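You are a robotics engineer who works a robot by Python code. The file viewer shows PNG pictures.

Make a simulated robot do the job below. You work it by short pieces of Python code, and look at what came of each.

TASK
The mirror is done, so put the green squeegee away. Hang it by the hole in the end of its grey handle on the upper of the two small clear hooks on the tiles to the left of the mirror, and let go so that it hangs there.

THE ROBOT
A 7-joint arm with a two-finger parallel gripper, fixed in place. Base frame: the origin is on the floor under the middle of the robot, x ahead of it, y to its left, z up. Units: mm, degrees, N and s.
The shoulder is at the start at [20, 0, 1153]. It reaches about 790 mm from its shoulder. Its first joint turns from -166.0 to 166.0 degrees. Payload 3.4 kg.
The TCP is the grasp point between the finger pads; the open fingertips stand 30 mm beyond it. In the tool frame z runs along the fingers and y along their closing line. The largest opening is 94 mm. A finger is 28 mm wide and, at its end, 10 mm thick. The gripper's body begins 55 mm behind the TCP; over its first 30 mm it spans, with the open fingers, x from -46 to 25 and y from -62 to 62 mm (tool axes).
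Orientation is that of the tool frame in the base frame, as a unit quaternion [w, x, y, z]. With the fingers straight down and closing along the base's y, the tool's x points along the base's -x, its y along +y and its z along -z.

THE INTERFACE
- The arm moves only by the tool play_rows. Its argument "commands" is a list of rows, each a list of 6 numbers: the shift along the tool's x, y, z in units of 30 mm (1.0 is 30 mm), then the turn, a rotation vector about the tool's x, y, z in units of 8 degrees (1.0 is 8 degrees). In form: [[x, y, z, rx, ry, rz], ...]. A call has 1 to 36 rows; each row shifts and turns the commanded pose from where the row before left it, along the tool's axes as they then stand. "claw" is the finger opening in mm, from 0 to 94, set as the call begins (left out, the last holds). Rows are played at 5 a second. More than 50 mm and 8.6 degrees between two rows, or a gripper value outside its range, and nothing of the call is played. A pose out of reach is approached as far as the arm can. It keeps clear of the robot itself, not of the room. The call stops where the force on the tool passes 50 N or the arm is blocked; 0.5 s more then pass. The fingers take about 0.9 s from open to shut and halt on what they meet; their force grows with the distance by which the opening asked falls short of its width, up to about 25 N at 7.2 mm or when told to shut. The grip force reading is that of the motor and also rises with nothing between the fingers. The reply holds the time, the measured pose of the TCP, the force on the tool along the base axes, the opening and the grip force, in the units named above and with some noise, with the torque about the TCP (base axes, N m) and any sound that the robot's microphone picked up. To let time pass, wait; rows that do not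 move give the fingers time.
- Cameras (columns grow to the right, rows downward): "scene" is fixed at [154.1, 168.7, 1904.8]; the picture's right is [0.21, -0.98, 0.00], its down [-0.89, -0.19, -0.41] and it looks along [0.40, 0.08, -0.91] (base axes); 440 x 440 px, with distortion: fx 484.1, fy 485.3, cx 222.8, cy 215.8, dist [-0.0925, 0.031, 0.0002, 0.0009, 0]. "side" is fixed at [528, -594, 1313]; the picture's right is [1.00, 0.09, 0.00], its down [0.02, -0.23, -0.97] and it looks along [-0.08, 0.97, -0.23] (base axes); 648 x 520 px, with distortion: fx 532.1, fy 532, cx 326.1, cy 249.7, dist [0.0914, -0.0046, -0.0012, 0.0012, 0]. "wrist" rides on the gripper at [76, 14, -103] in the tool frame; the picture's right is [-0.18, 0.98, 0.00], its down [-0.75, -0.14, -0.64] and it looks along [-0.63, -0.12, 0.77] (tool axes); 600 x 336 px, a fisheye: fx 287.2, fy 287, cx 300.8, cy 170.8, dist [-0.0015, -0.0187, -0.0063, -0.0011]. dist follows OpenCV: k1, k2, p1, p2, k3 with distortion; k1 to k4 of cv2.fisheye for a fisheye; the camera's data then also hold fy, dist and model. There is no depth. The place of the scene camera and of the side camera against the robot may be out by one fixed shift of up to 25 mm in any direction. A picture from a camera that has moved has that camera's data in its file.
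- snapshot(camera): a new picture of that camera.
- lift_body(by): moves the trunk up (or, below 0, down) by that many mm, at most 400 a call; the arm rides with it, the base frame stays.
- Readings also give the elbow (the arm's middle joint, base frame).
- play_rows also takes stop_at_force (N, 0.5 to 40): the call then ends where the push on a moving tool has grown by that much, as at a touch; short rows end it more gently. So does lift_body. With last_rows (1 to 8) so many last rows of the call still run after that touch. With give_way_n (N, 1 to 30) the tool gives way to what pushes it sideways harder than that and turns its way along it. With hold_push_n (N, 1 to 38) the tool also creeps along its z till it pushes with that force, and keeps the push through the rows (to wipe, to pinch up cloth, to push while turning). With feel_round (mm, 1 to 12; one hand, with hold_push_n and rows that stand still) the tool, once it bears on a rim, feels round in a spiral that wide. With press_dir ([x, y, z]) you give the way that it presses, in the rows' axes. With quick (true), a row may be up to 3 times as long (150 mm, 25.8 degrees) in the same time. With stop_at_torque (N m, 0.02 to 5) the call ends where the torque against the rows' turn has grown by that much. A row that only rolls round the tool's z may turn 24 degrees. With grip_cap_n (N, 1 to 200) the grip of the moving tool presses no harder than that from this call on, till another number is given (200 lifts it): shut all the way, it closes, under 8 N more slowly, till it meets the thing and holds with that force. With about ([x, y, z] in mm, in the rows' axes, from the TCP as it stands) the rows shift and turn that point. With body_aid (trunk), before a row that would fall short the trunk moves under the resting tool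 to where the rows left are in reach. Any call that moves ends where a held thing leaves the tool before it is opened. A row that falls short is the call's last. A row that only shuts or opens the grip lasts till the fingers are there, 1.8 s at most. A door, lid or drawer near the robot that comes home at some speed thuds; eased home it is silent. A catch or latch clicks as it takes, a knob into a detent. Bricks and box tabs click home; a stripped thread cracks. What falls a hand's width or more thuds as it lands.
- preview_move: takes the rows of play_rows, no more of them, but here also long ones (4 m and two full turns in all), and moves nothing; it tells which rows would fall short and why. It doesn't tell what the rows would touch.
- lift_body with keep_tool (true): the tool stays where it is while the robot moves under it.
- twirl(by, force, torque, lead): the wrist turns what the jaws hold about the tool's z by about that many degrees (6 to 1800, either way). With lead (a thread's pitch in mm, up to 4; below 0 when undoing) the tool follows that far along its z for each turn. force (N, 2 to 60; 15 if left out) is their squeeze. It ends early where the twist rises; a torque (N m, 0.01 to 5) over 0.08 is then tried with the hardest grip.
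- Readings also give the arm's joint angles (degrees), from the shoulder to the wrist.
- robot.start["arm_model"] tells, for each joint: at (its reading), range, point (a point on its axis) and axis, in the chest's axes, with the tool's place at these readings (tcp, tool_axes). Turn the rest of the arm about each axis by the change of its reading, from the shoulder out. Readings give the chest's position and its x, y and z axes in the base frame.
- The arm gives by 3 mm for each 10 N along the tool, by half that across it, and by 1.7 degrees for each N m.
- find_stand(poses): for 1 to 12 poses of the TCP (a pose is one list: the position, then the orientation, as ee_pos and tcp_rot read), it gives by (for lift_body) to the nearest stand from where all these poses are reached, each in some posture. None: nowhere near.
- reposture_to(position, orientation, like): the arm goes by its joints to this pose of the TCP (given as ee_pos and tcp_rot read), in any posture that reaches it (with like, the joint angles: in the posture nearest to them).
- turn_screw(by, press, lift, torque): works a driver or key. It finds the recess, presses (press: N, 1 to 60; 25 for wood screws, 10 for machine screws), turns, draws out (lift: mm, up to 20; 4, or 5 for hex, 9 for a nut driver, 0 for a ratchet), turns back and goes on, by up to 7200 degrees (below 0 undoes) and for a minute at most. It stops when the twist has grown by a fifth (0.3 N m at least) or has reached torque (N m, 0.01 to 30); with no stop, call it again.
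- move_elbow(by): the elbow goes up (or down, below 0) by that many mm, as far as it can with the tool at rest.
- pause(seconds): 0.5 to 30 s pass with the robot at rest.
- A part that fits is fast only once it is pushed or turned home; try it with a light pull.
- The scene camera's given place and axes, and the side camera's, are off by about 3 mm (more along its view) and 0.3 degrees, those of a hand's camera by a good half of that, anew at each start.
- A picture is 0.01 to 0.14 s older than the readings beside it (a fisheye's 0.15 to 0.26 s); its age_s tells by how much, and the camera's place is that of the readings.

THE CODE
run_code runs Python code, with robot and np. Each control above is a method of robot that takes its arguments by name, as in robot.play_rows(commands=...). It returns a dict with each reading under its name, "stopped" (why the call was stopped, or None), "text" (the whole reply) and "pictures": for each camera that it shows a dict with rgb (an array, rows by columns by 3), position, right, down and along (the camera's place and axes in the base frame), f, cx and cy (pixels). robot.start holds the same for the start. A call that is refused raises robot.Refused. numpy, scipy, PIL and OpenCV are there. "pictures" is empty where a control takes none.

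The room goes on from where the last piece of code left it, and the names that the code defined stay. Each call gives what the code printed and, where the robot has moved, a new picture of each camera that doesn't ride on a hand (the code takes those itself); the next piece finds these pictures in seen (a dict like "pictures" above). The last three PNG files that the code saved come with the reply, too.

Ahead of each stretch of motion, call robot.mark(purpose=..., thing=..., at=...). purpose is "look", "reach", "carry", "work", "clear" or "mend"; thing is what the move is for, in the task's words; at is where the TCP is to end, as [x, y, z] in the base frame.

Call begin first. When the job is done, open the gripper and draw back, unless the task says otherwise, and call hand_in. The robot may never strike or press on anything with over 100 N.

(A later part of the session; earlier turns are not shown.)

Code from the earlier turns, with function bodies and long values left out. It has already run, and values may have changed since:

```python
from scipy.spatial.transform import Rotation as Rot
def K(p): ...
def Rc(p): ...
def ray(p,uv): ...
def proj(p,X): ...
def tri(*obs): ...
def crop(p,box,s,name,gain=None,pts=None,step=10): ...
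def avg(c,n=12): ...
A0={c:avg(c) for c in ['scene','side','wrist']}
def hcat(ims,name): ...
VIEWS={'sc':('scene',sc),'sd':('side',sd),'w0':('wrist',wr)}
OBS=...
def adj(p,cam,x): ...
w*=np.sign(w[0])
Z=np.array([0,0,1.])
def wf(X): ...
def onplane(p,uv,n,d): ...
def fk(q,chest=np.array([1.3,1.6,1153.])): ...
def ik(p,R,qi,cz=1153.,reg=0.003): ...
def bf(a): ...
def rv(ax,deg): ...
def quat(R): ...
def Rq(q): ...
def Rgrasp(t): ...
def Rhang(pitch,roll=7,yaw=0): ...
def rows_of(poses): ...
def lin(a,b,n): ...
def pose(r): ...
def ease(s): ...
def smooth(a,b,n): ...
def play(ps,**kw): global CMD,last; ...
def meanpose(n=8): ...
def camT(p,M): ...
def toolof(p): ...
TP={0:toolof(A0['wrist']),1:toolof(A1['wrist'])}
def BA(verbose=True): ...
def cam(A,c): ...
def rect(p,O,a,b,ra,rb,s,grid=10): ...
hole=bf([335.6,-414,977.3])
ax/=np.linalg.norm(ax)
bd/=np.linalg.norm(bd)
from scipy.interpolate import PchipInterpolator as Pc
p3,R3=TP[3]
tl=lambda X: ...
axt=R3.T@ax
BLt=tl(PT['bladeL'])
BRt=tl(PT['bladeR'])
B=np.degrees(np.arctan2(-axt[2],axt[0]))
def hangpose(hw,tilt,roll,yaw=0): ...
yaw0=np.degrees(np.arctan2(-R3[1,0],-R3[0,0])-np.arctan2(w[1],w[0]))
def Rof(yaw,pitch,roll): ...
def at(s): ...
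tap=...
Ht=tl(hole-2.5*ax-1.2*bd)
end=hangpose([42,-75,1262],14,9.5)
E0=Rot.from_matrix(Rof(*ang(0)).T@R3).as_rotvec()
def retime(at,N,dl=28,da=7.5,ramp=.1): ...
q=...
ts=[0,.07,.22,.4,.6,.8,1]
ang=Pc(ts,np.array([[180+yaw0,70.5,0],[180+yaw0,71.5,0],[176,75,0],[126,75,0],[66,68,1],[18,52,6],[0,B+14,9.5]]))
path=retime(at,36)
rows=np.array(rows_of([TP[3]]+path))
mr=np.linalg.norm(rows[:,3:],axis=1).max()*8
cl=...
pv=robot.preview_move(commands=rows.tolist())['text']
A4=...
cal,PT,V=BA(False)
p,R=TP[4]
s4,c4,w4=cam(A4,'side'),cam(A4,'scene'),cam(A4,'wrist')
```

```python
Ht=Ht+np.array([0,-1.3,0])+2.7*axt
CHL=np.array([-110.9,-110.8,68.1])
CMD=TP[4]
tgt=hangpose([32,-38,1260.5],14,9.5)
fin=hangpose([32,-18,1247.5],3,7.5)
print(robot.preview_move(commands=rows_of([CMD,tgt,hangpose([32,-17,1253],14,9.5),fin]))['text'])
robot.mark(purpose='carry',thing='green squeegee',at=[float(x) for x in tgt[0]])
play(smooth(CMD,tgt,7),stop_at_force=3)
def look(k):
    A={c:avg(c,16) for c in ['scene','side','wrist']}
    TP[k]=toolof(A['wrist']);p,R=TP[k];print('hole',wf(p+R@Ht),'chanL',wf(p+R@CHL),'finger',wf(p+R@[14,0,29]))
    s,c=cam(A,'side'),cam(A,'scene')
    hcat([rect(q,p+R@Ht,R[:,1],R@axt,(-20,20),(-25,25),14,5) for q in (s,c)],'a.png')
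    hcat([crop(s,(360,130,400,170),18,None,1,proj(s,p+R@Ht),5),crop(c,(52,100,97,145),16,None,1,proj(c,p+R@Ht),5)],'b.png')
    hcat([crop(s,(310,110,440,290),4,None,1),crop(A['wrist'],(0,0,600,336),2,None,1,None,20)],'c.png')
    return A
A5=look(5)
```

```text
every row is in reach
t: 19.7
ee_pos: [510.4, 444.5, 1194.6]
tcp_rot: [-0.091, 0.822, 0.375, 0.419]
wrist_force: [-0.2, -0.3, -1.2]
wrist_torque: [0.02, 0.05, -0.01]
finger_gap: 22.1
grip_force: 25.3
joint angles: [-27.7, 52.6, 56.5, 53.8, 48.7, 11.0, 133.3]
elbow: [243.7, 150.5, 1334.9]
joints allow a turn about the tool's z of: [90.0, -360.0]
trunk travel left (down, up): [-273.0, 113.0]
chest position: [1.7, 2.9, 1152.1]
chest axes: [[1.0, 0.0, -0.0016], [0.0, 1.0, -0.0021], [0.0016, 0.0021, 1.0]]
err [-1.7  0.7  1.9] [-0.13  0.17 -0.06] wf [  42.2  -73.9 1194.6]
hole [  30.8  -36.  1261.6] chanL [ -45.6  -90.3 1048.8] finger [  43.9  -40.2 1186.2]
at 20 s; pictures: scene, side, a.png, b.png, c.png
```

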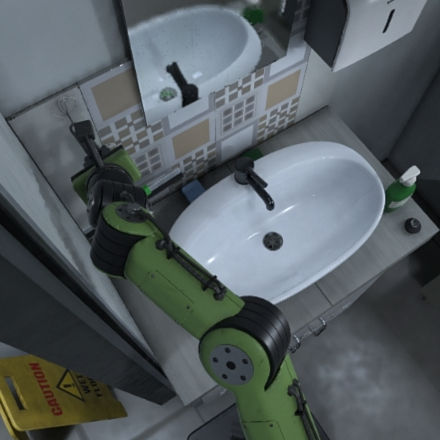

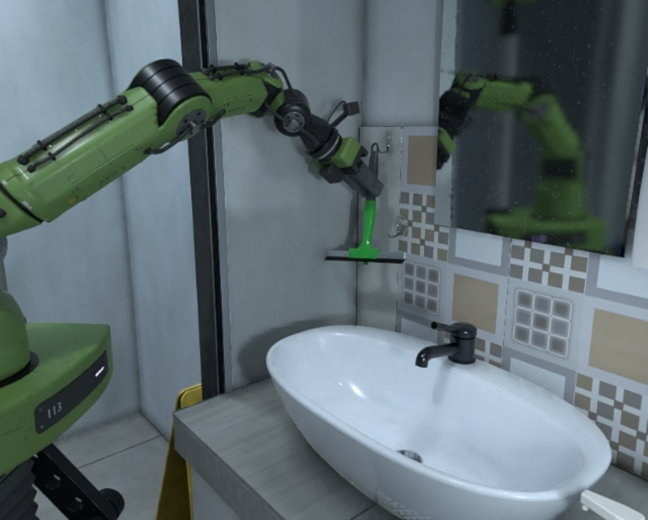

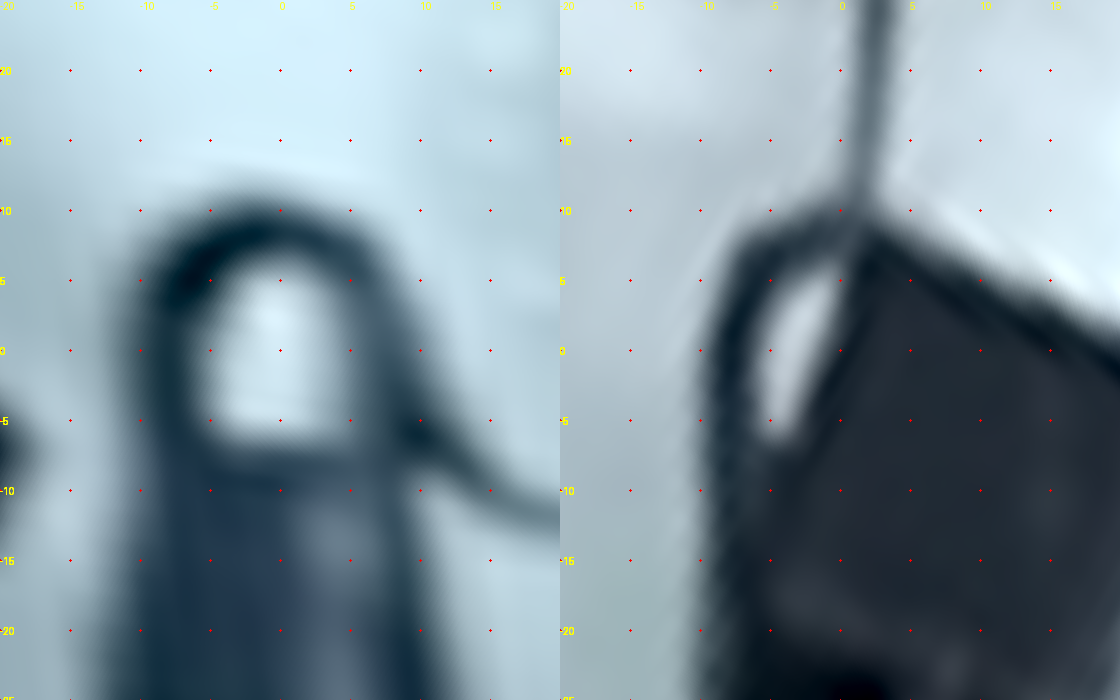

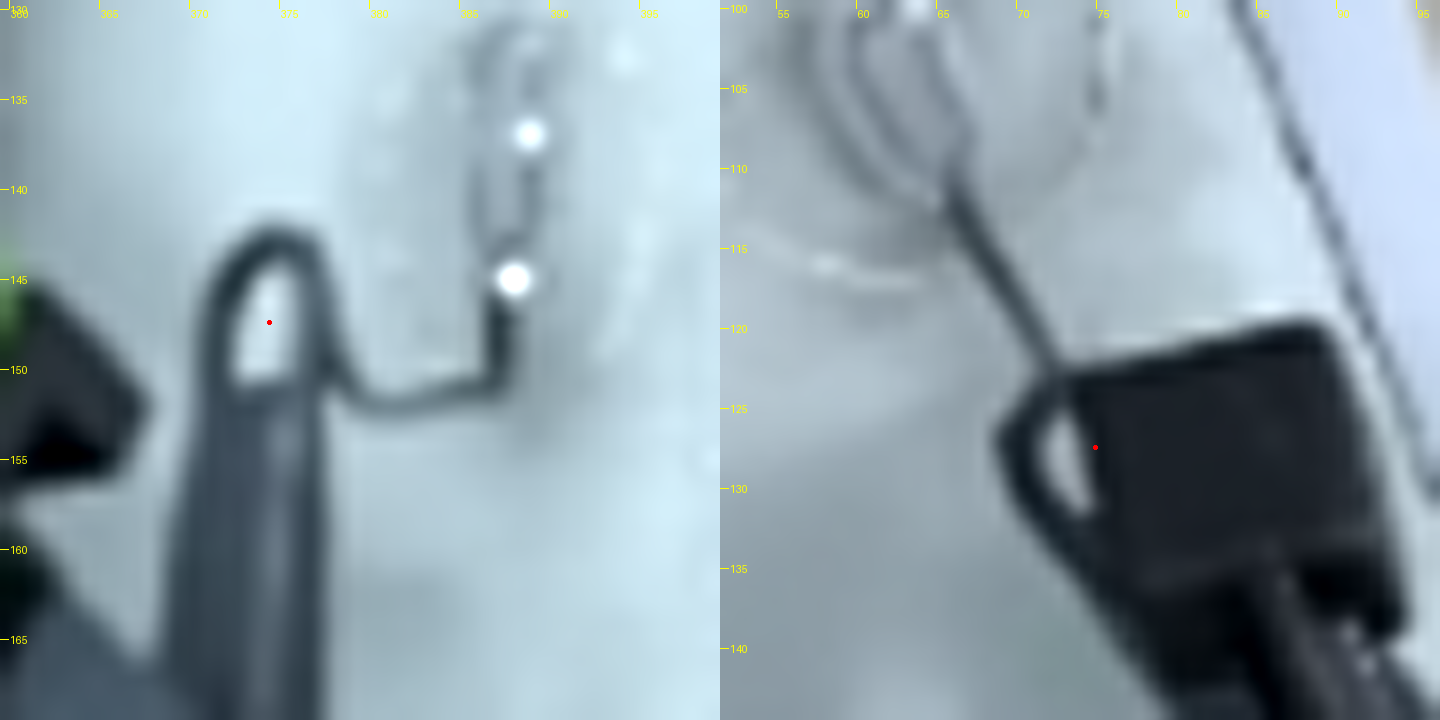

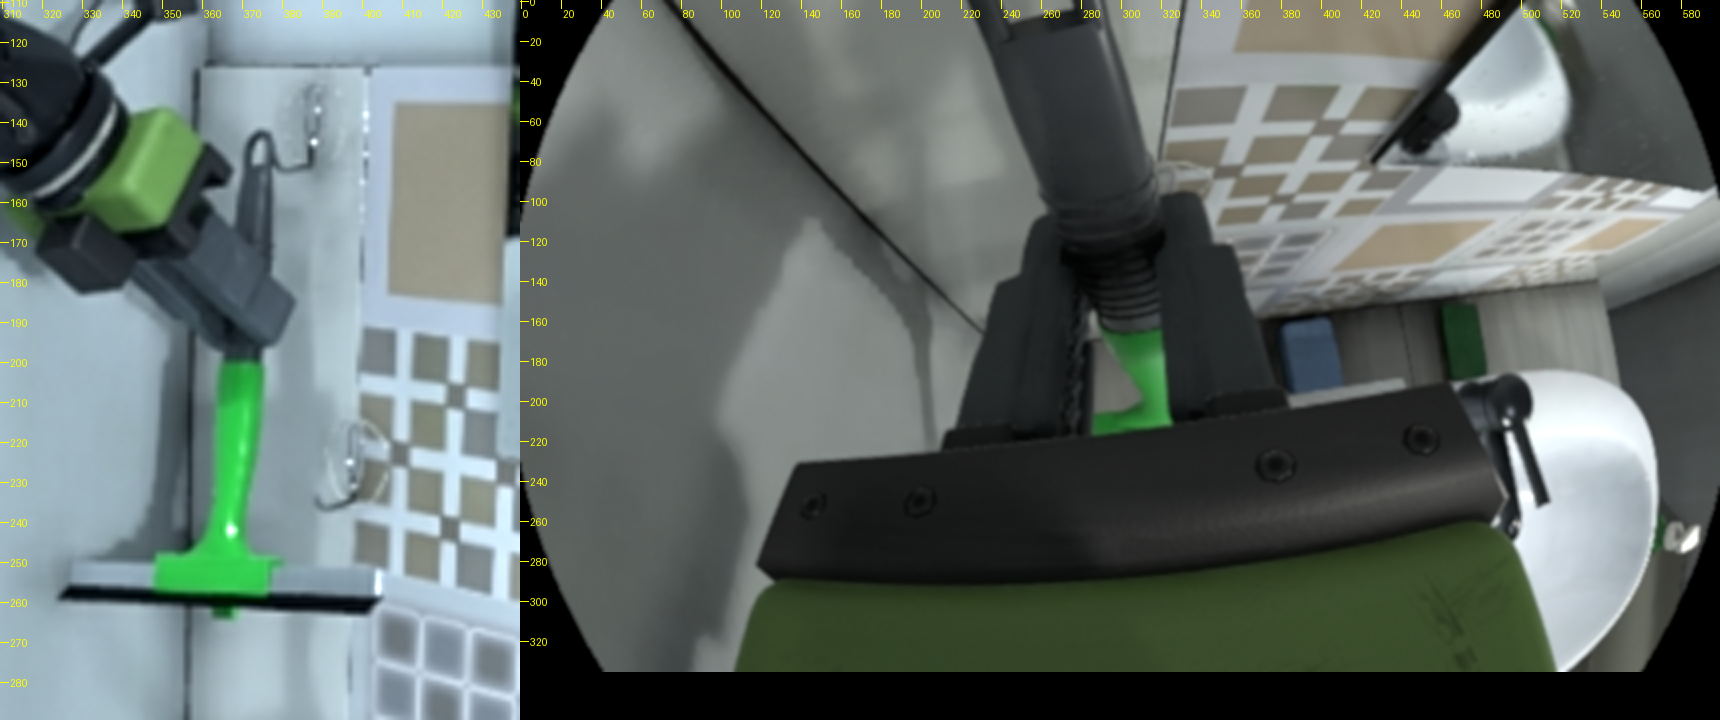

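```python
CMD=TP[5]
wp=[[31.8,-33,1260],[32.5,-29,1258.4],[32.6,-26,1256.5],[32.6,-23,1254.6],[32.6,-20,1252.8],[32.6,-17,1251.5]]
ps=[hangpose(x,14,9.5) for x in wp]
robot.mark(purpose='carry',thing='green squeegee',at=[float(x) for x in ps[-1][0]])
play(ps,stop_at_force=2.5)
A6=look(6)
```

```text
t: 21.0
ee_pos: [517.5, 450.7, 1190.4]
tcp_rot: [-0.091, 0.82, 0.374, 0.423]
wrist_force: [-0.4, -0.9, -1.8]
wrist_torque: [0.03, 0.02, -0.03]
finger_gap: 22.1
grip_force: 25.2
joint angles: [-29.1, 54.0, 55.2, 50.8, 48.0, 11.5, 132.1]
elbow: [246.4, 155.5, 1324.7]
joints allow a turn about the tool's z of: [100.0, -360.0]
trunk travel left (down, up): [-273.0, 112.0]
chest position: [1.6, 2.8, 1152.1]
chest axes: [[1.0, 0.0, -0.0016], [0.0, 1.0, -0.0019], [0.0016, 0.0019, 1.0]]
stopped in row 4: the force on the tool changed by as much as was asked; the commanded pose now lies on the row's line, as far along as the tool got
err [-9.9 -7.4  6.7] [ 0.11 -0.29 -0.11] wf [  42.8  -64.5 1190.4]
hole [  31.8  -28.8 1257.7] chanL [ -43.7  -81.2 1044.1] finger [  45.2  -32.4 1182.4]
at 21 s; pictures: scene, side, a.png, b.png, c.png
```

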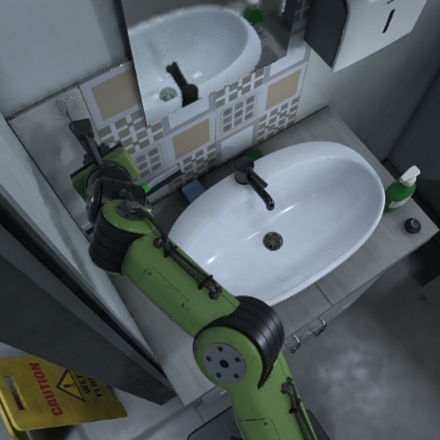

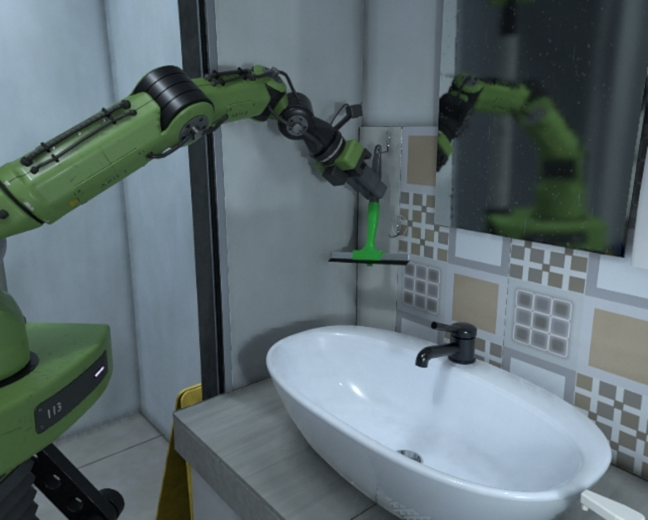

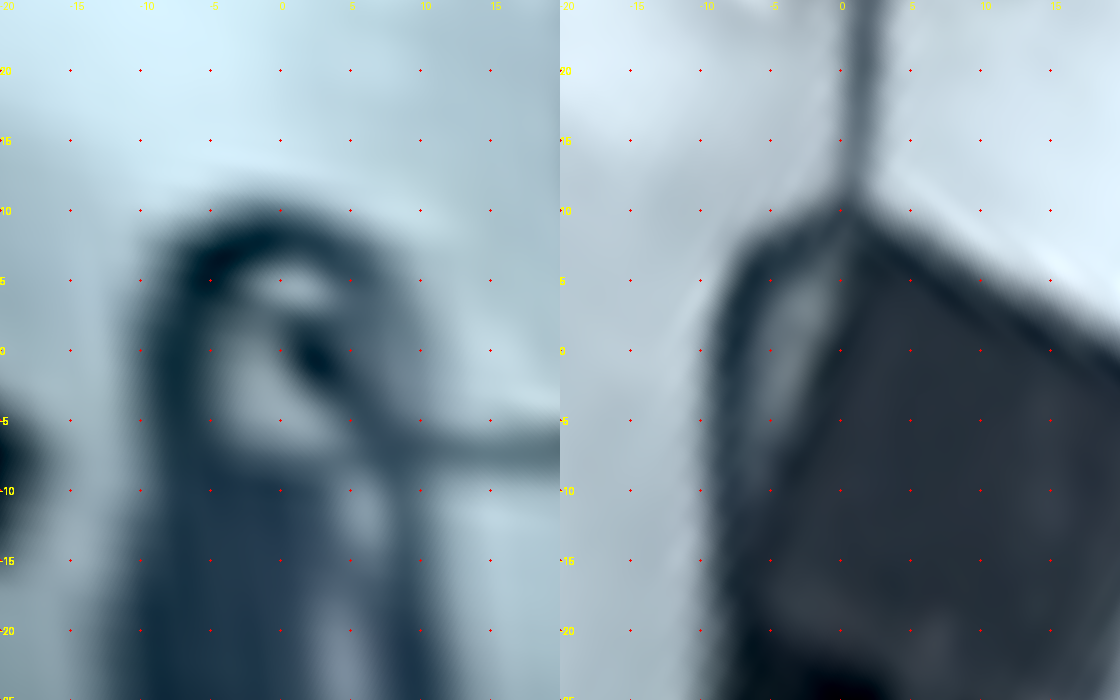

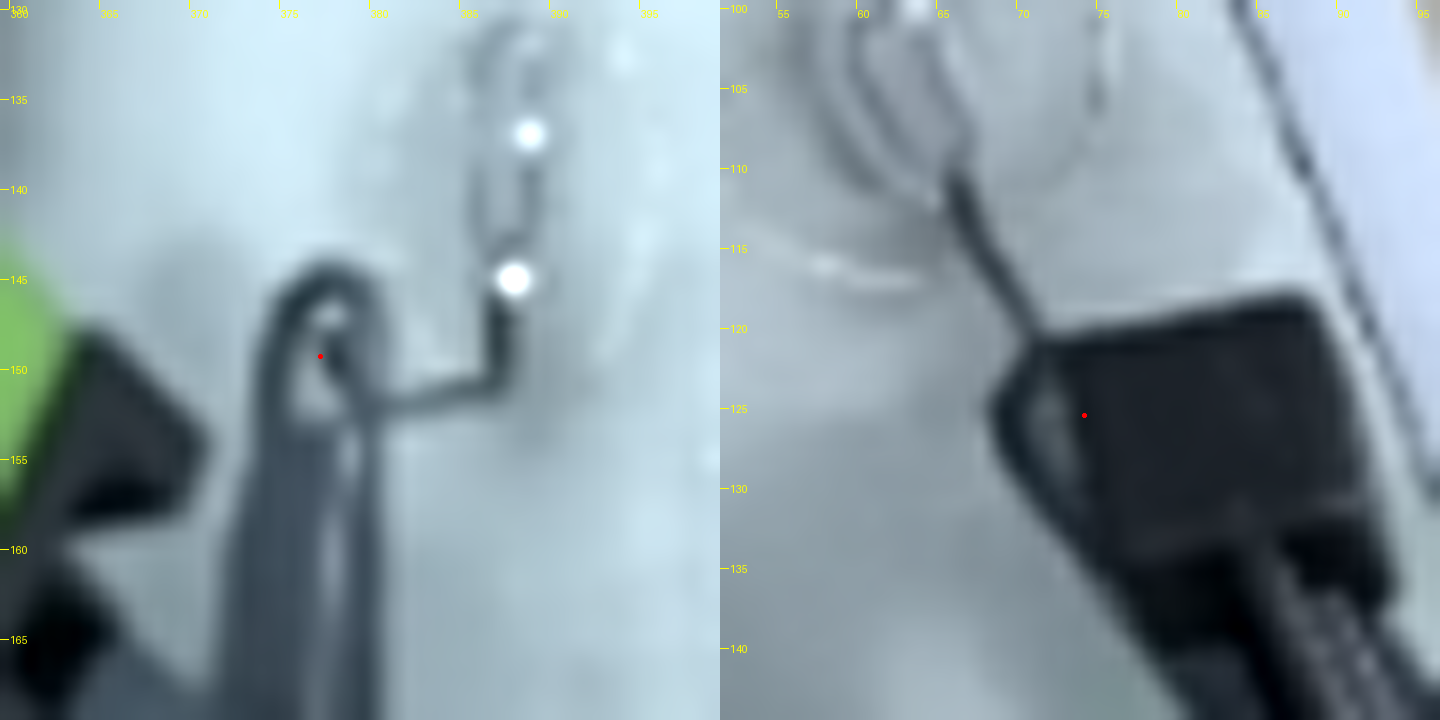

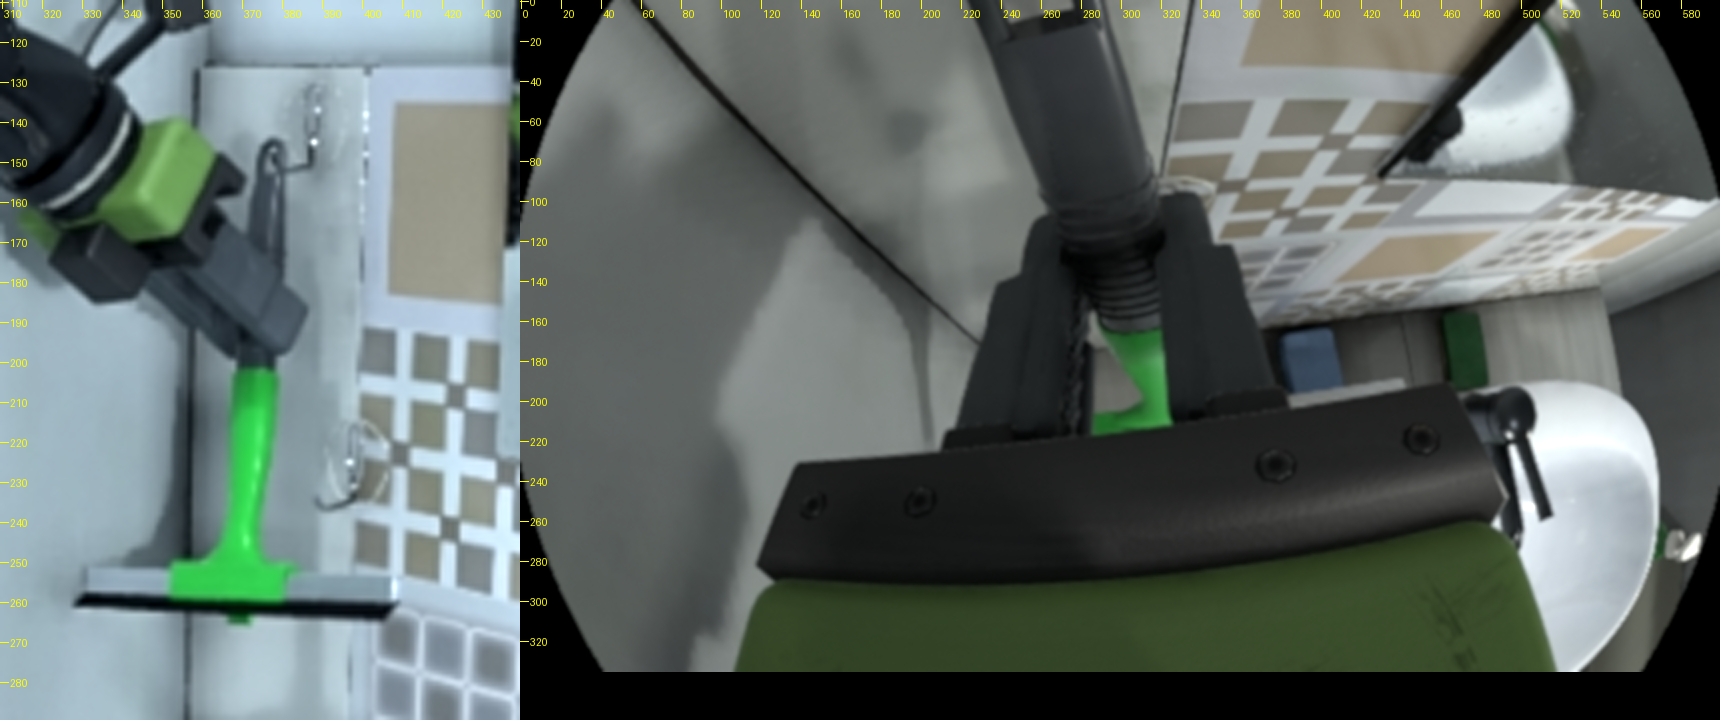

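```python
r=robot.pause(seconds=1.0);print(r['text'])
s0=cam(A5,'side');s6=cam(A6,'side');s4=cam(A4,'side')
hcat([rect(q,bf([32,0,0]),w,Z,(-45,5),(1230,1280),12,5) for q in (cam(A0,'side'),s4,s6)],'a.png')
hcat([crop(A['wrist'],(215,0,305,50),9,None,1) for A in (A5,A6)],'b.png')
```

```text
t: 22.0
ee_pos: [517.8, 450.8, 1190.3]
tcp_rot: [-0.091, 0.82, 0.374, 0.423]
wrist_force: [-0.1, -1.0, -1.0]
mean force: [0.05, 0.06, -0.6]
wrist_torque: [0.04, 0.01, 0.07]
finger_gap: 22.1
grip_force: 25.4
joint angles: [-29.1, 54.0, 55.1, 50.8, 48.0, 11.5, 132.1]
elbow: [246.4, 155.5, 1324.7]
trunk travel left (down, up): [-273.0, 112.0]
chest position: [1.8, 2.9, 1152.1]
chest axes: [[1.0, 0.0, -0.0017], [0.0, 1.0, -0.0021], [0.0017, 0.0021, 1.0]]
at 22 s; pictures: scene, side, a.png, b.png
```

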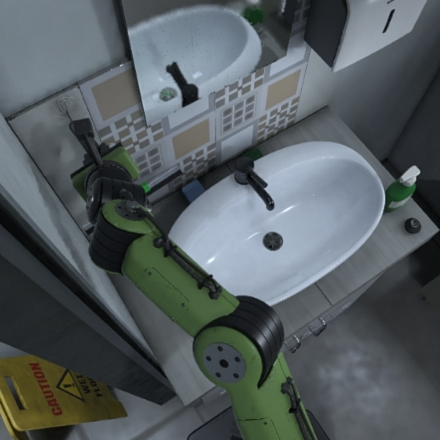

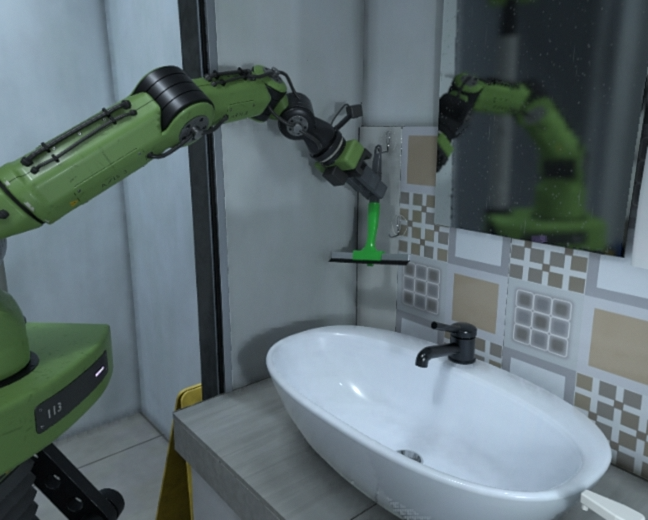

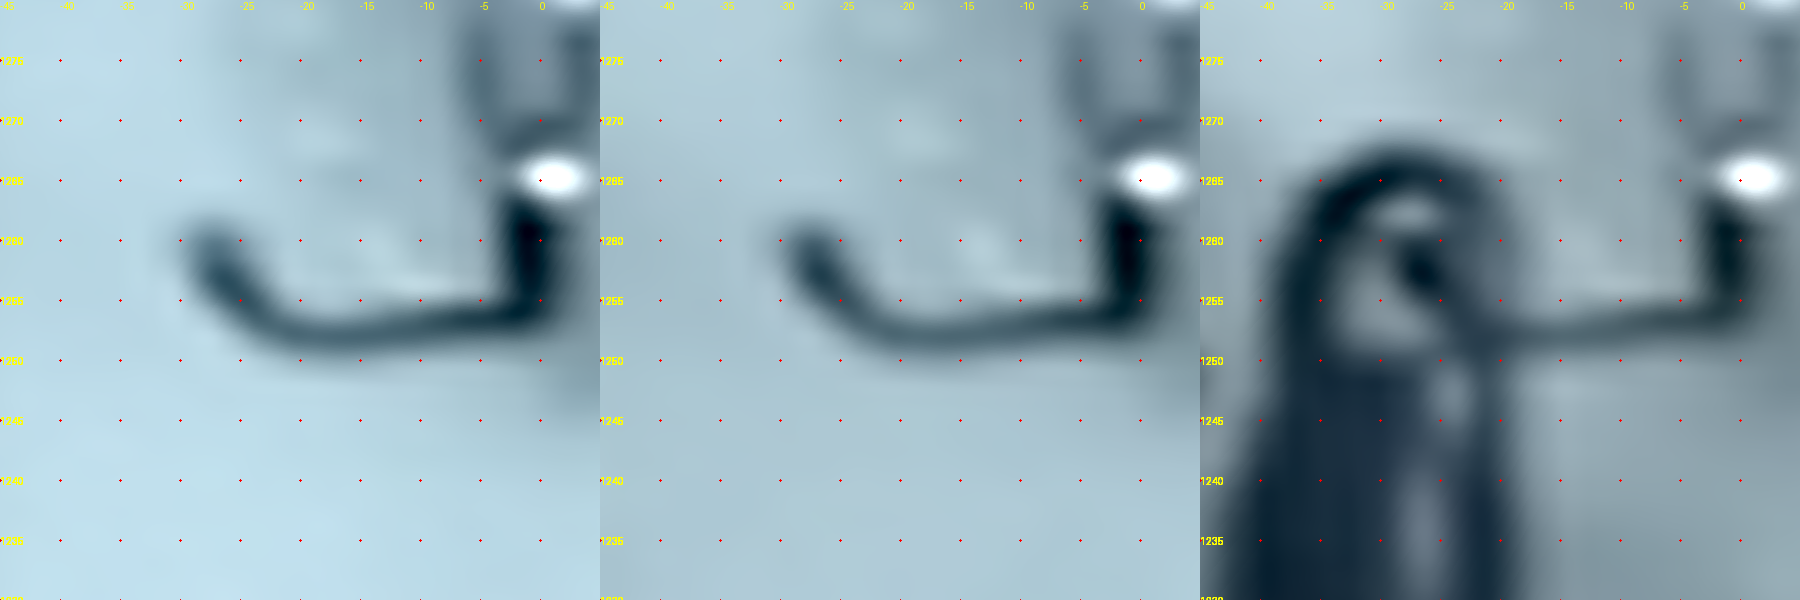

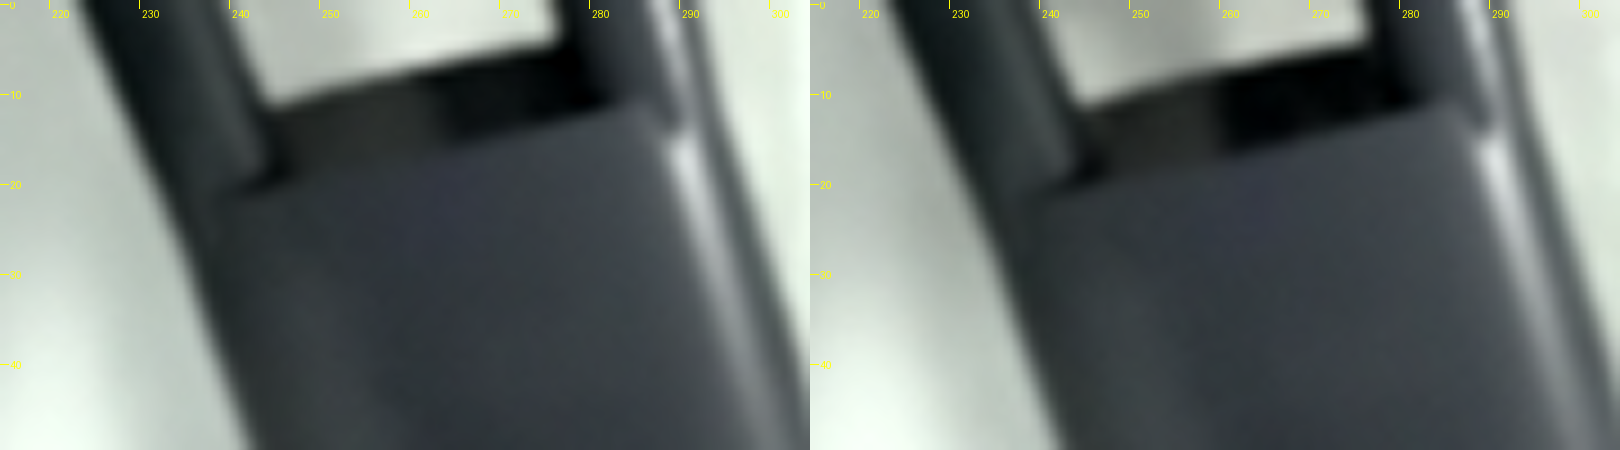

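```python
CMD=TP[6]
wp=[[32,-26.5,1257.9],[32,-23.8,1256.8],[32,-21,1254.8],[32,-18,1252.5]]
ps=[hangpose(x,14,9.6) for x in wp]
robot.mark(purpose='carry',thing='green squeegee',at=[float(x) for x in ps[-1][0]])
play(ps,stop_at_force=3.5)
A7=look(7)
```

```text
t: 23.2
ee_pos: [524.8, 458.4, 1184.0]
tcp_rot: [-0.091, 0.822, 0.374, 0.419]
wrist_force: [0.4, 0.2, -1.0]
wrist_torque: [0.03, 0.03, 0.04]
finger_gap: 22.1
grip_force: 24.8
joint angles: [-32.3, 56.4, 52.1, 43.8, 47.6, 14.5, 130.0]
elbow: [243.5, 170.4, 1316.0]
joints allow a turn about the tool's z of: [90.0, -360.0]
trunk travel left (down, up): [-273.0, 112.0]
chest position: [1.8, 3.0, 1152.1]
chest axes: [[1.0, 0.0, -0.0018], [0.0, 1.0, -0.0022], [0.0018, 0.0022, 1.0]]
err [-1.6  0.7 -0.7] [-0.01  0.25 -0.15] wf [  42.4  -53.9 1184. ]
hole [  32.1  -17.2 1250.9] chanL [ -44.4  -71.7 1038.2] finger [  45.1  -21.5 1175.5]
at 23 s; pictures: scene, side, a.png, b.png, c.png
```

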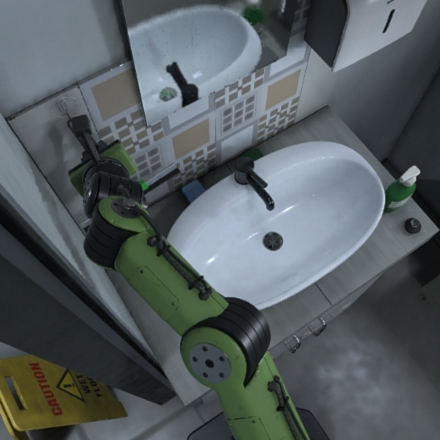

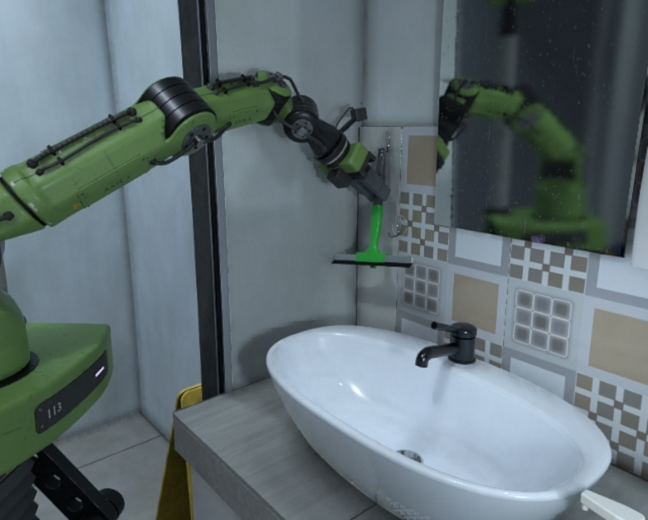

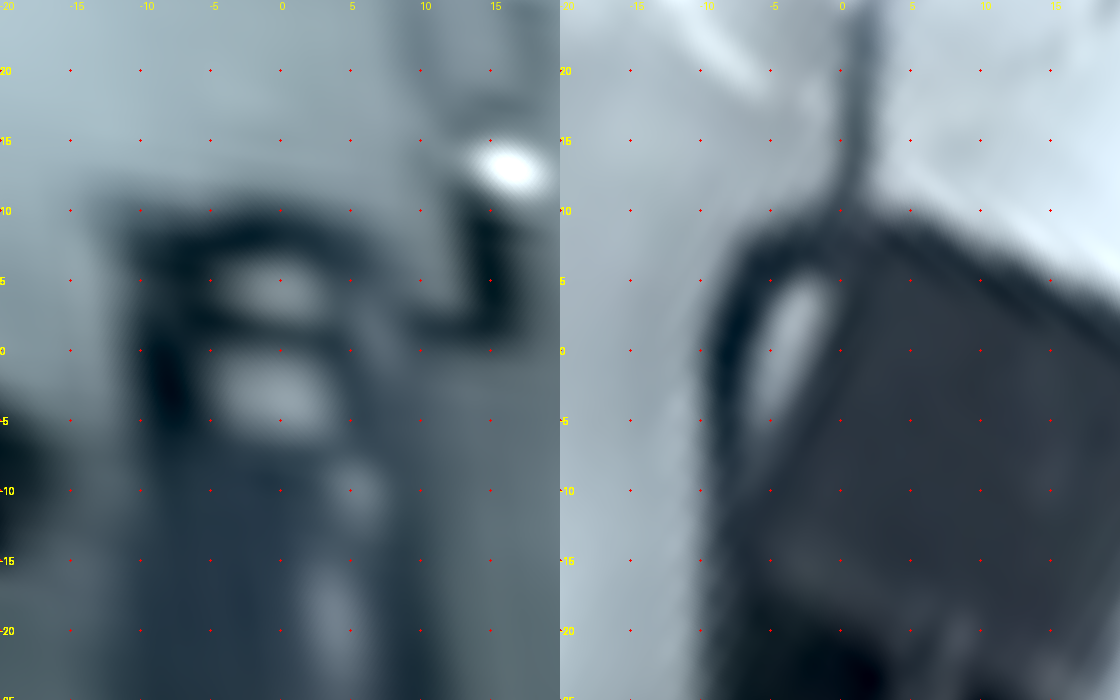

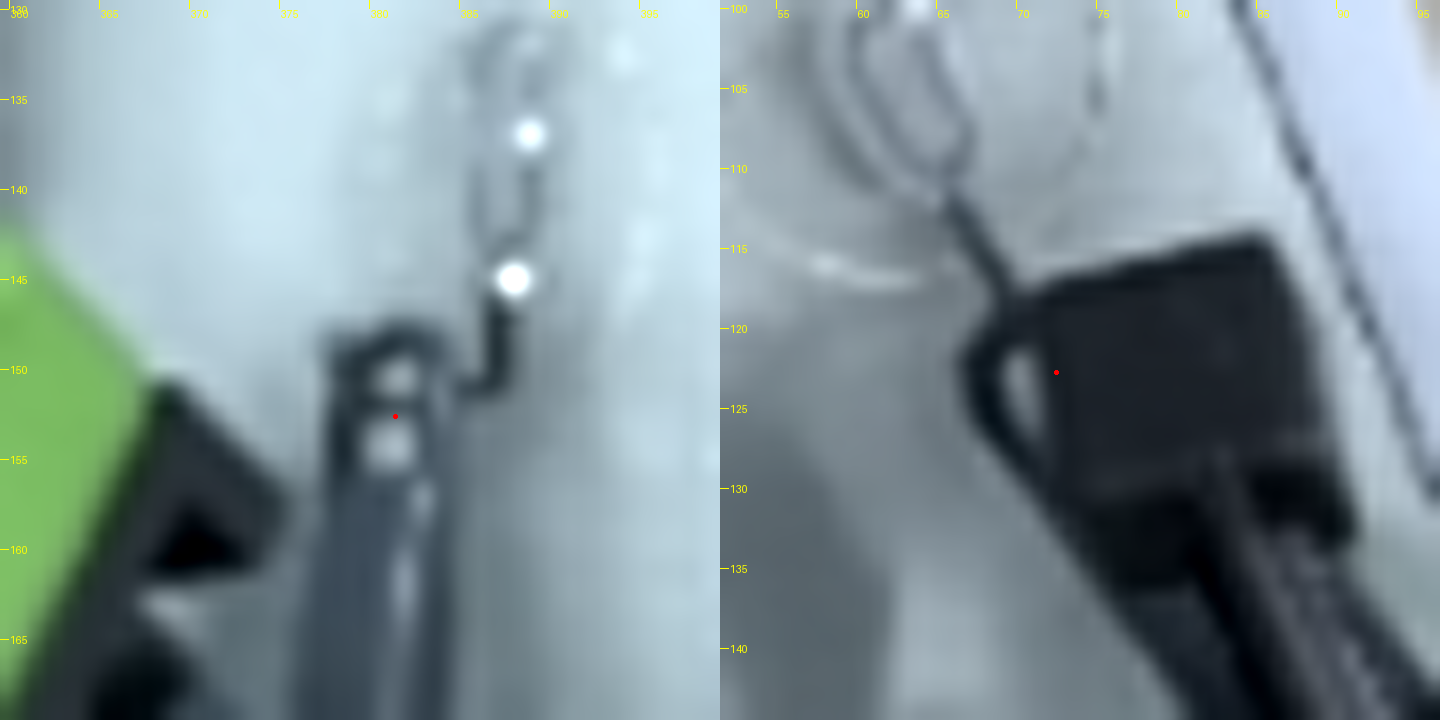

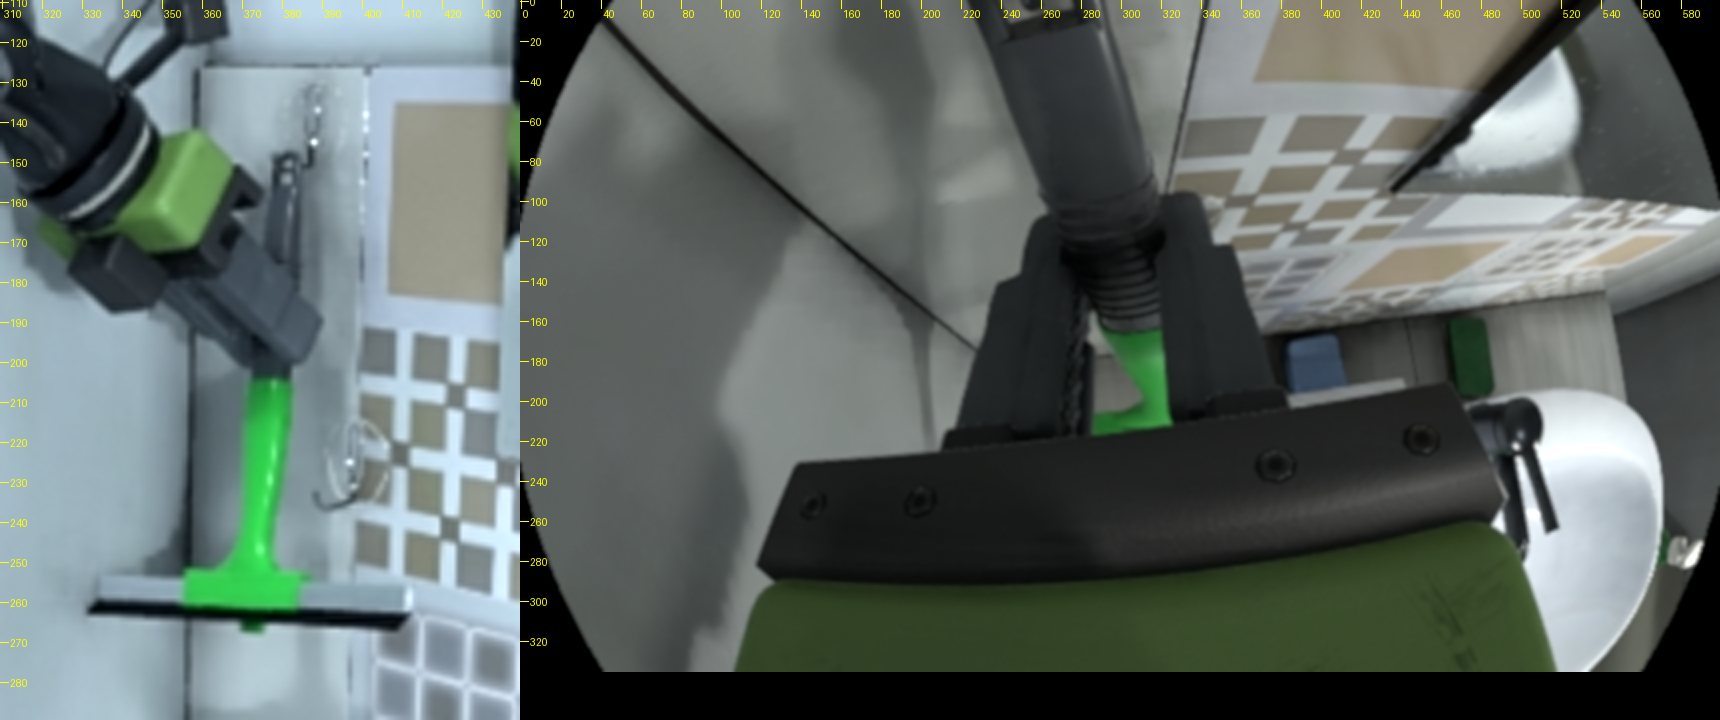

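```python
CMD=TP[7]
n=8
ps=[hangpose([32.1,-17.2-0.6*ease(i/n),1250.9-2.6*ease(i/n)**2],14.2-9.7*ease(i/n),9.5-2.0*ease(i/n)) for i in range(1,n+1)]
print(wf(ps[-1][0]+ps[-1][1]@CHL),wf(ps[-1][0]+ps[-1][1]@[14,0,29]))
print(robot.preview_move(commands=rows_of([CMD]+ps))['text'])
robot.mark(purpose='carry',thing='green squeegee',at=[float(x) for x in ps[-1][0]])
play(ps,stop_at_force=3.5)
A8=look(8)
```

```text
[ -50.6  -38.  1031.9] [  42.6   -9.1 1172.9]
every row is in reach
t: 25.3
ee_pos: [531.9, 466.0, 1176.5]
tcp_rot: [-0.135, 0.788, 0.358, 0.482]
wrist_force: [0.6, 0.1, -0.4]
wrist_torque: [0.01, 0.0, 0.0]
finger_gap: 22.1
grip_force: 25.0
joint angles: [-23.5, 57.2, 58.8, 59.4, 37.9, -1.9, 135.5]
elbow: [268.3, 138.1, 1314.6]
joints allow a turn about the tool's z of: [100.0, -360.0]
trunk travel left (down, up): [-273.0, 112.0]
chest position: [1.8, 2.8, 1152.1]
chest axes: [[1.0, 0.0, -0.0018], [0.0, 1.0, -0.002], [0.0018, 0.002, 1.0]]
err [-1.8 -1.4  1.2] [-0.11 -0.04 -0.15] wf [  42.   -43.5 1176.5]
hole [  33.4  -19.4 1248.1] chanL [ -49.   -39.7 1031.6] finger [  44.1  -10.8 1172.7]
at 25 s; pictures: scene, side, a.png, b.png, c.png
```

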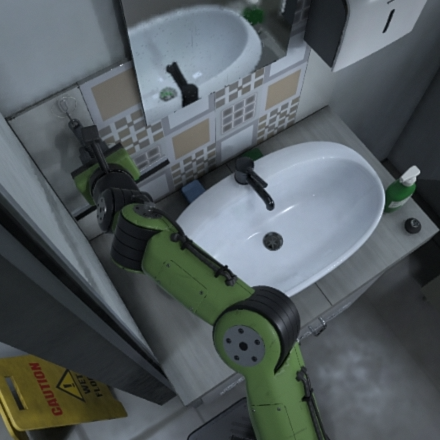

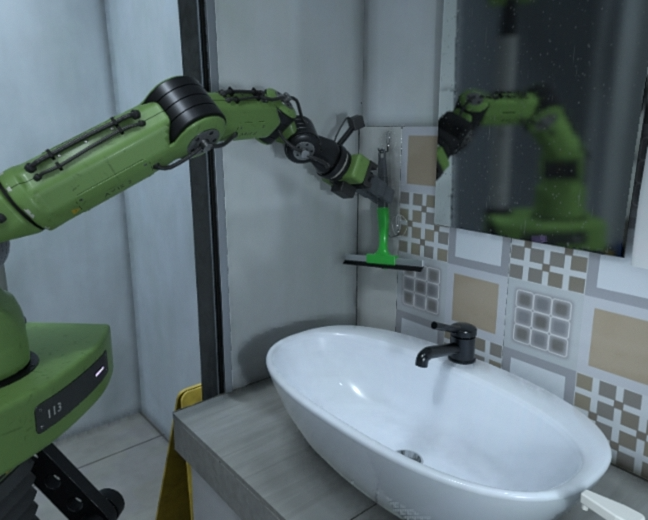

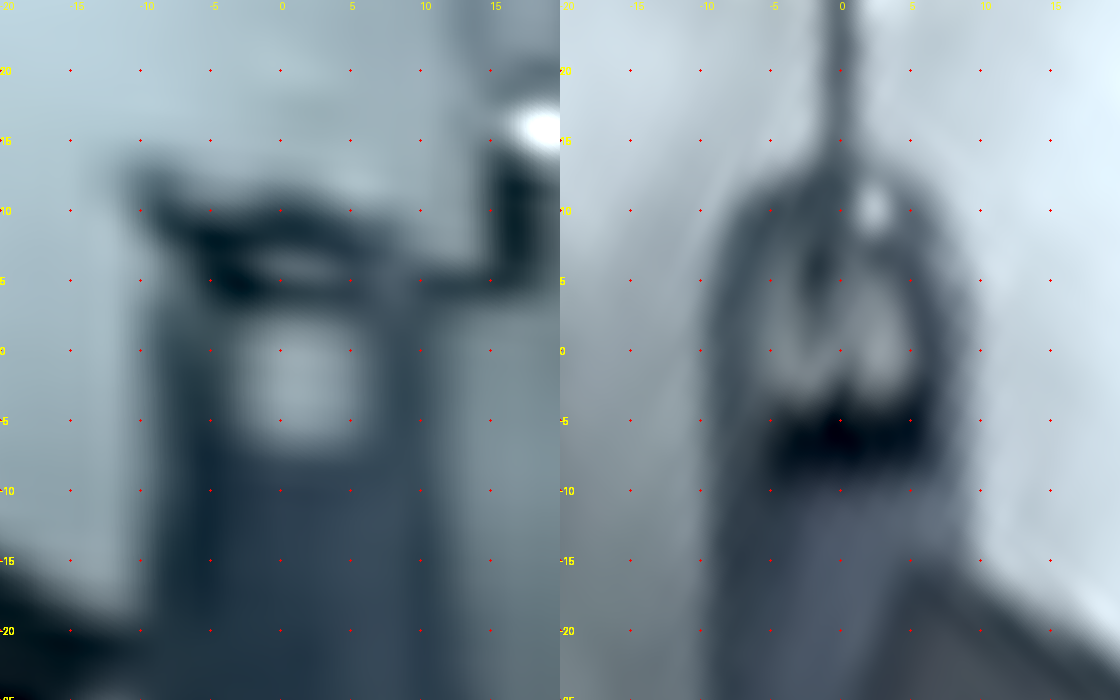

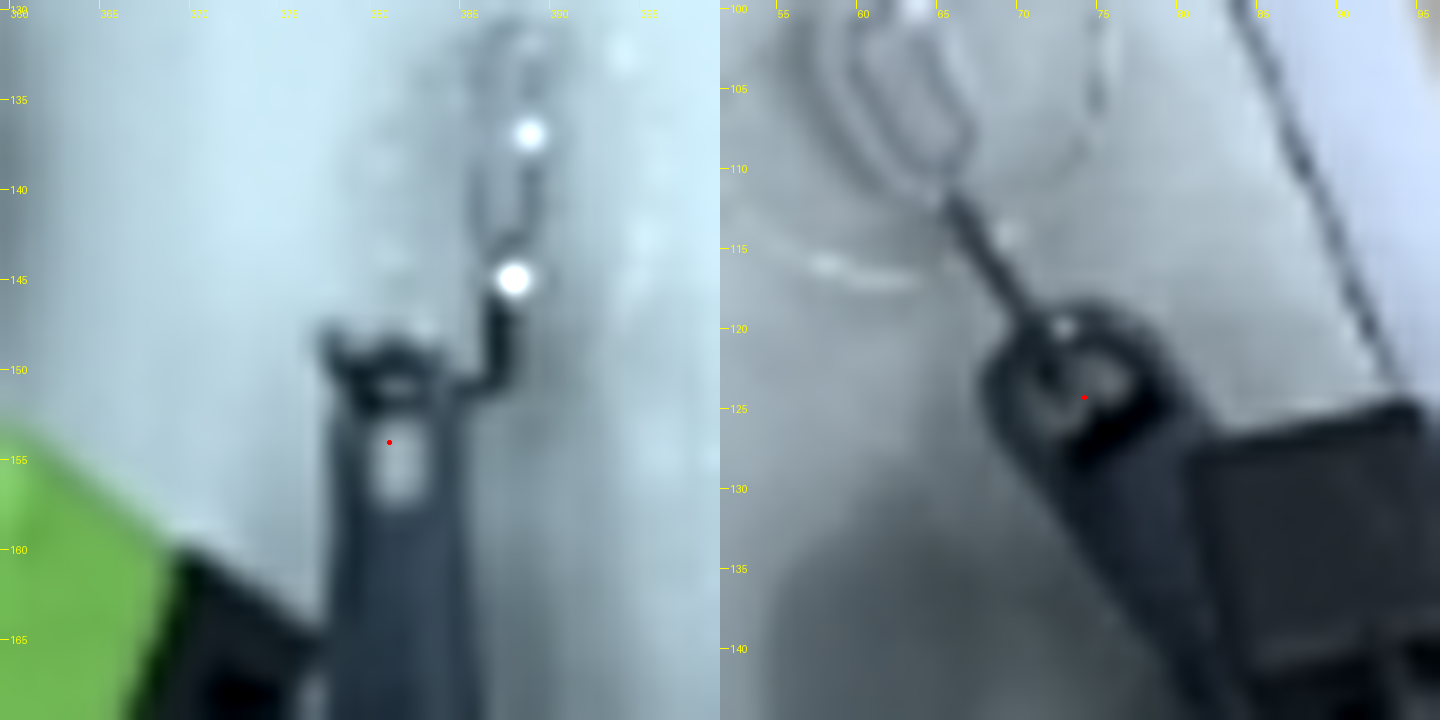

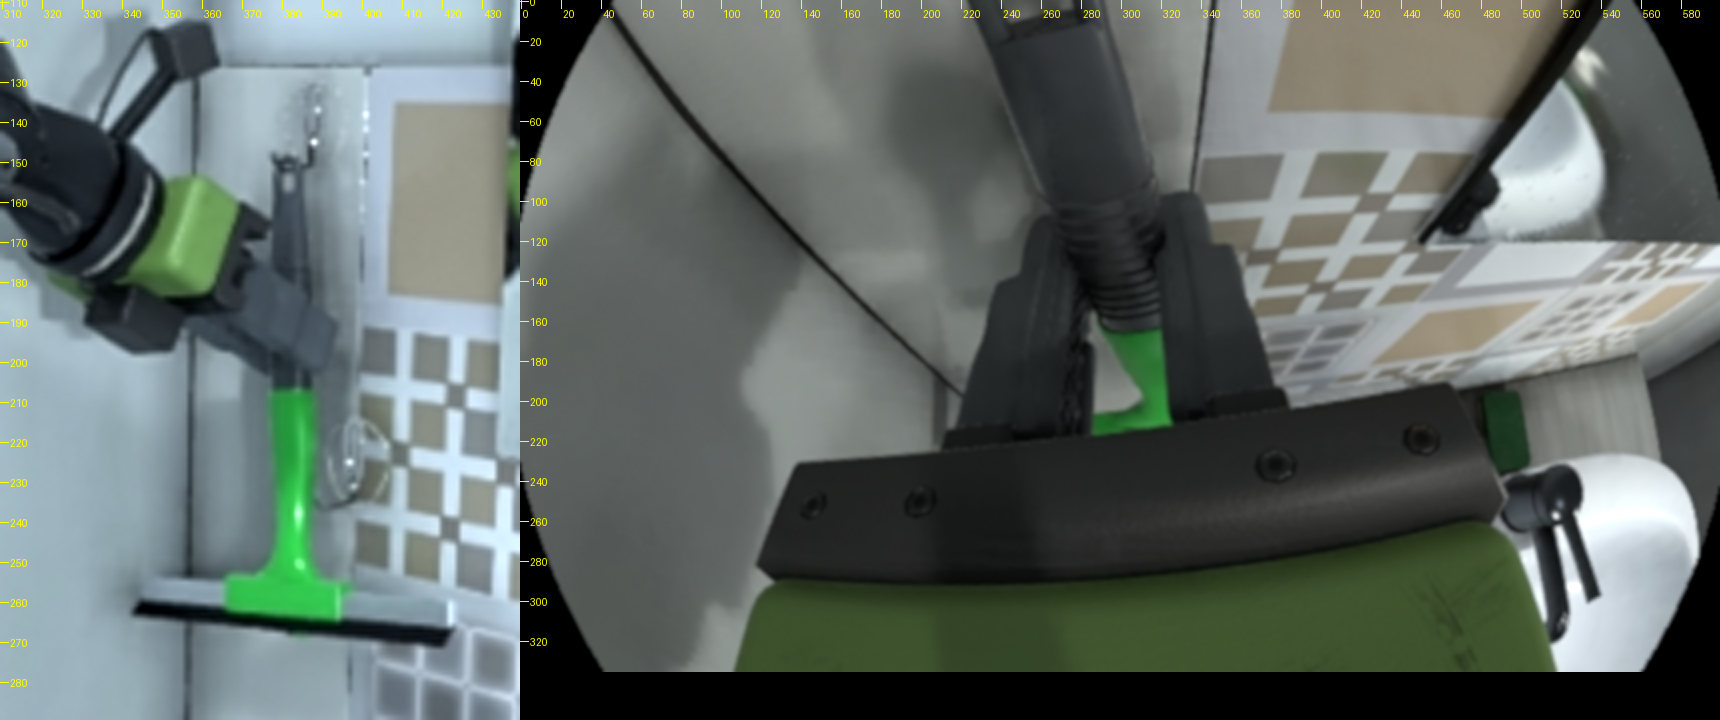

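```python
CMD=TP[8]
robot.mark(purpose='clear',thing='green squeegee',at=[float(x) for x in CMD[0]])
play([CMD],claw=46)
A9=look(9)
```

```text
t: 26.0
ee_pos: [532.0, 466.3, 1176.4]
tcp_rot: [-0.134, 0.788, 0.359, 0.482]
wrist_force: [-0.3, -0.4, -0.2]
mean force: [-0.33, -0.02, 0.02]
wrist_torque: [0.01, -0.03, 0.03]
finger_gap: 46.1
grip_force: 0.0
joint angles: [-23.5, 57.2, 58.8, 59.5, 37.8, -2.1, 135.5]
elbow: [268.3, 138.1, 1314.6]
joints allow a turn about the tool's z of: [100.0, -360.0]
trunk travel left (down, up): [-273.0, 112.0]
chest position: [1.8, 2.7, 1152.1]
chest axes: [[1.0, 0.0, -0.0017], [0.0, 1.0, -0.0019], [0.0017, 0.0019, 1.0]]
err [-1.5  1.1  1.2] [-0.15 -0.09 -0.01] wf [  41.9  -43.2 1176.4]
hole [  33.2  -19.7 1249.4] chanL [ -48.9  -39.4 1032.7] finger [  43.9  -10.8 1174. ]
at 26 s; pictures: scene, side, a.png, b.png, c.png
```

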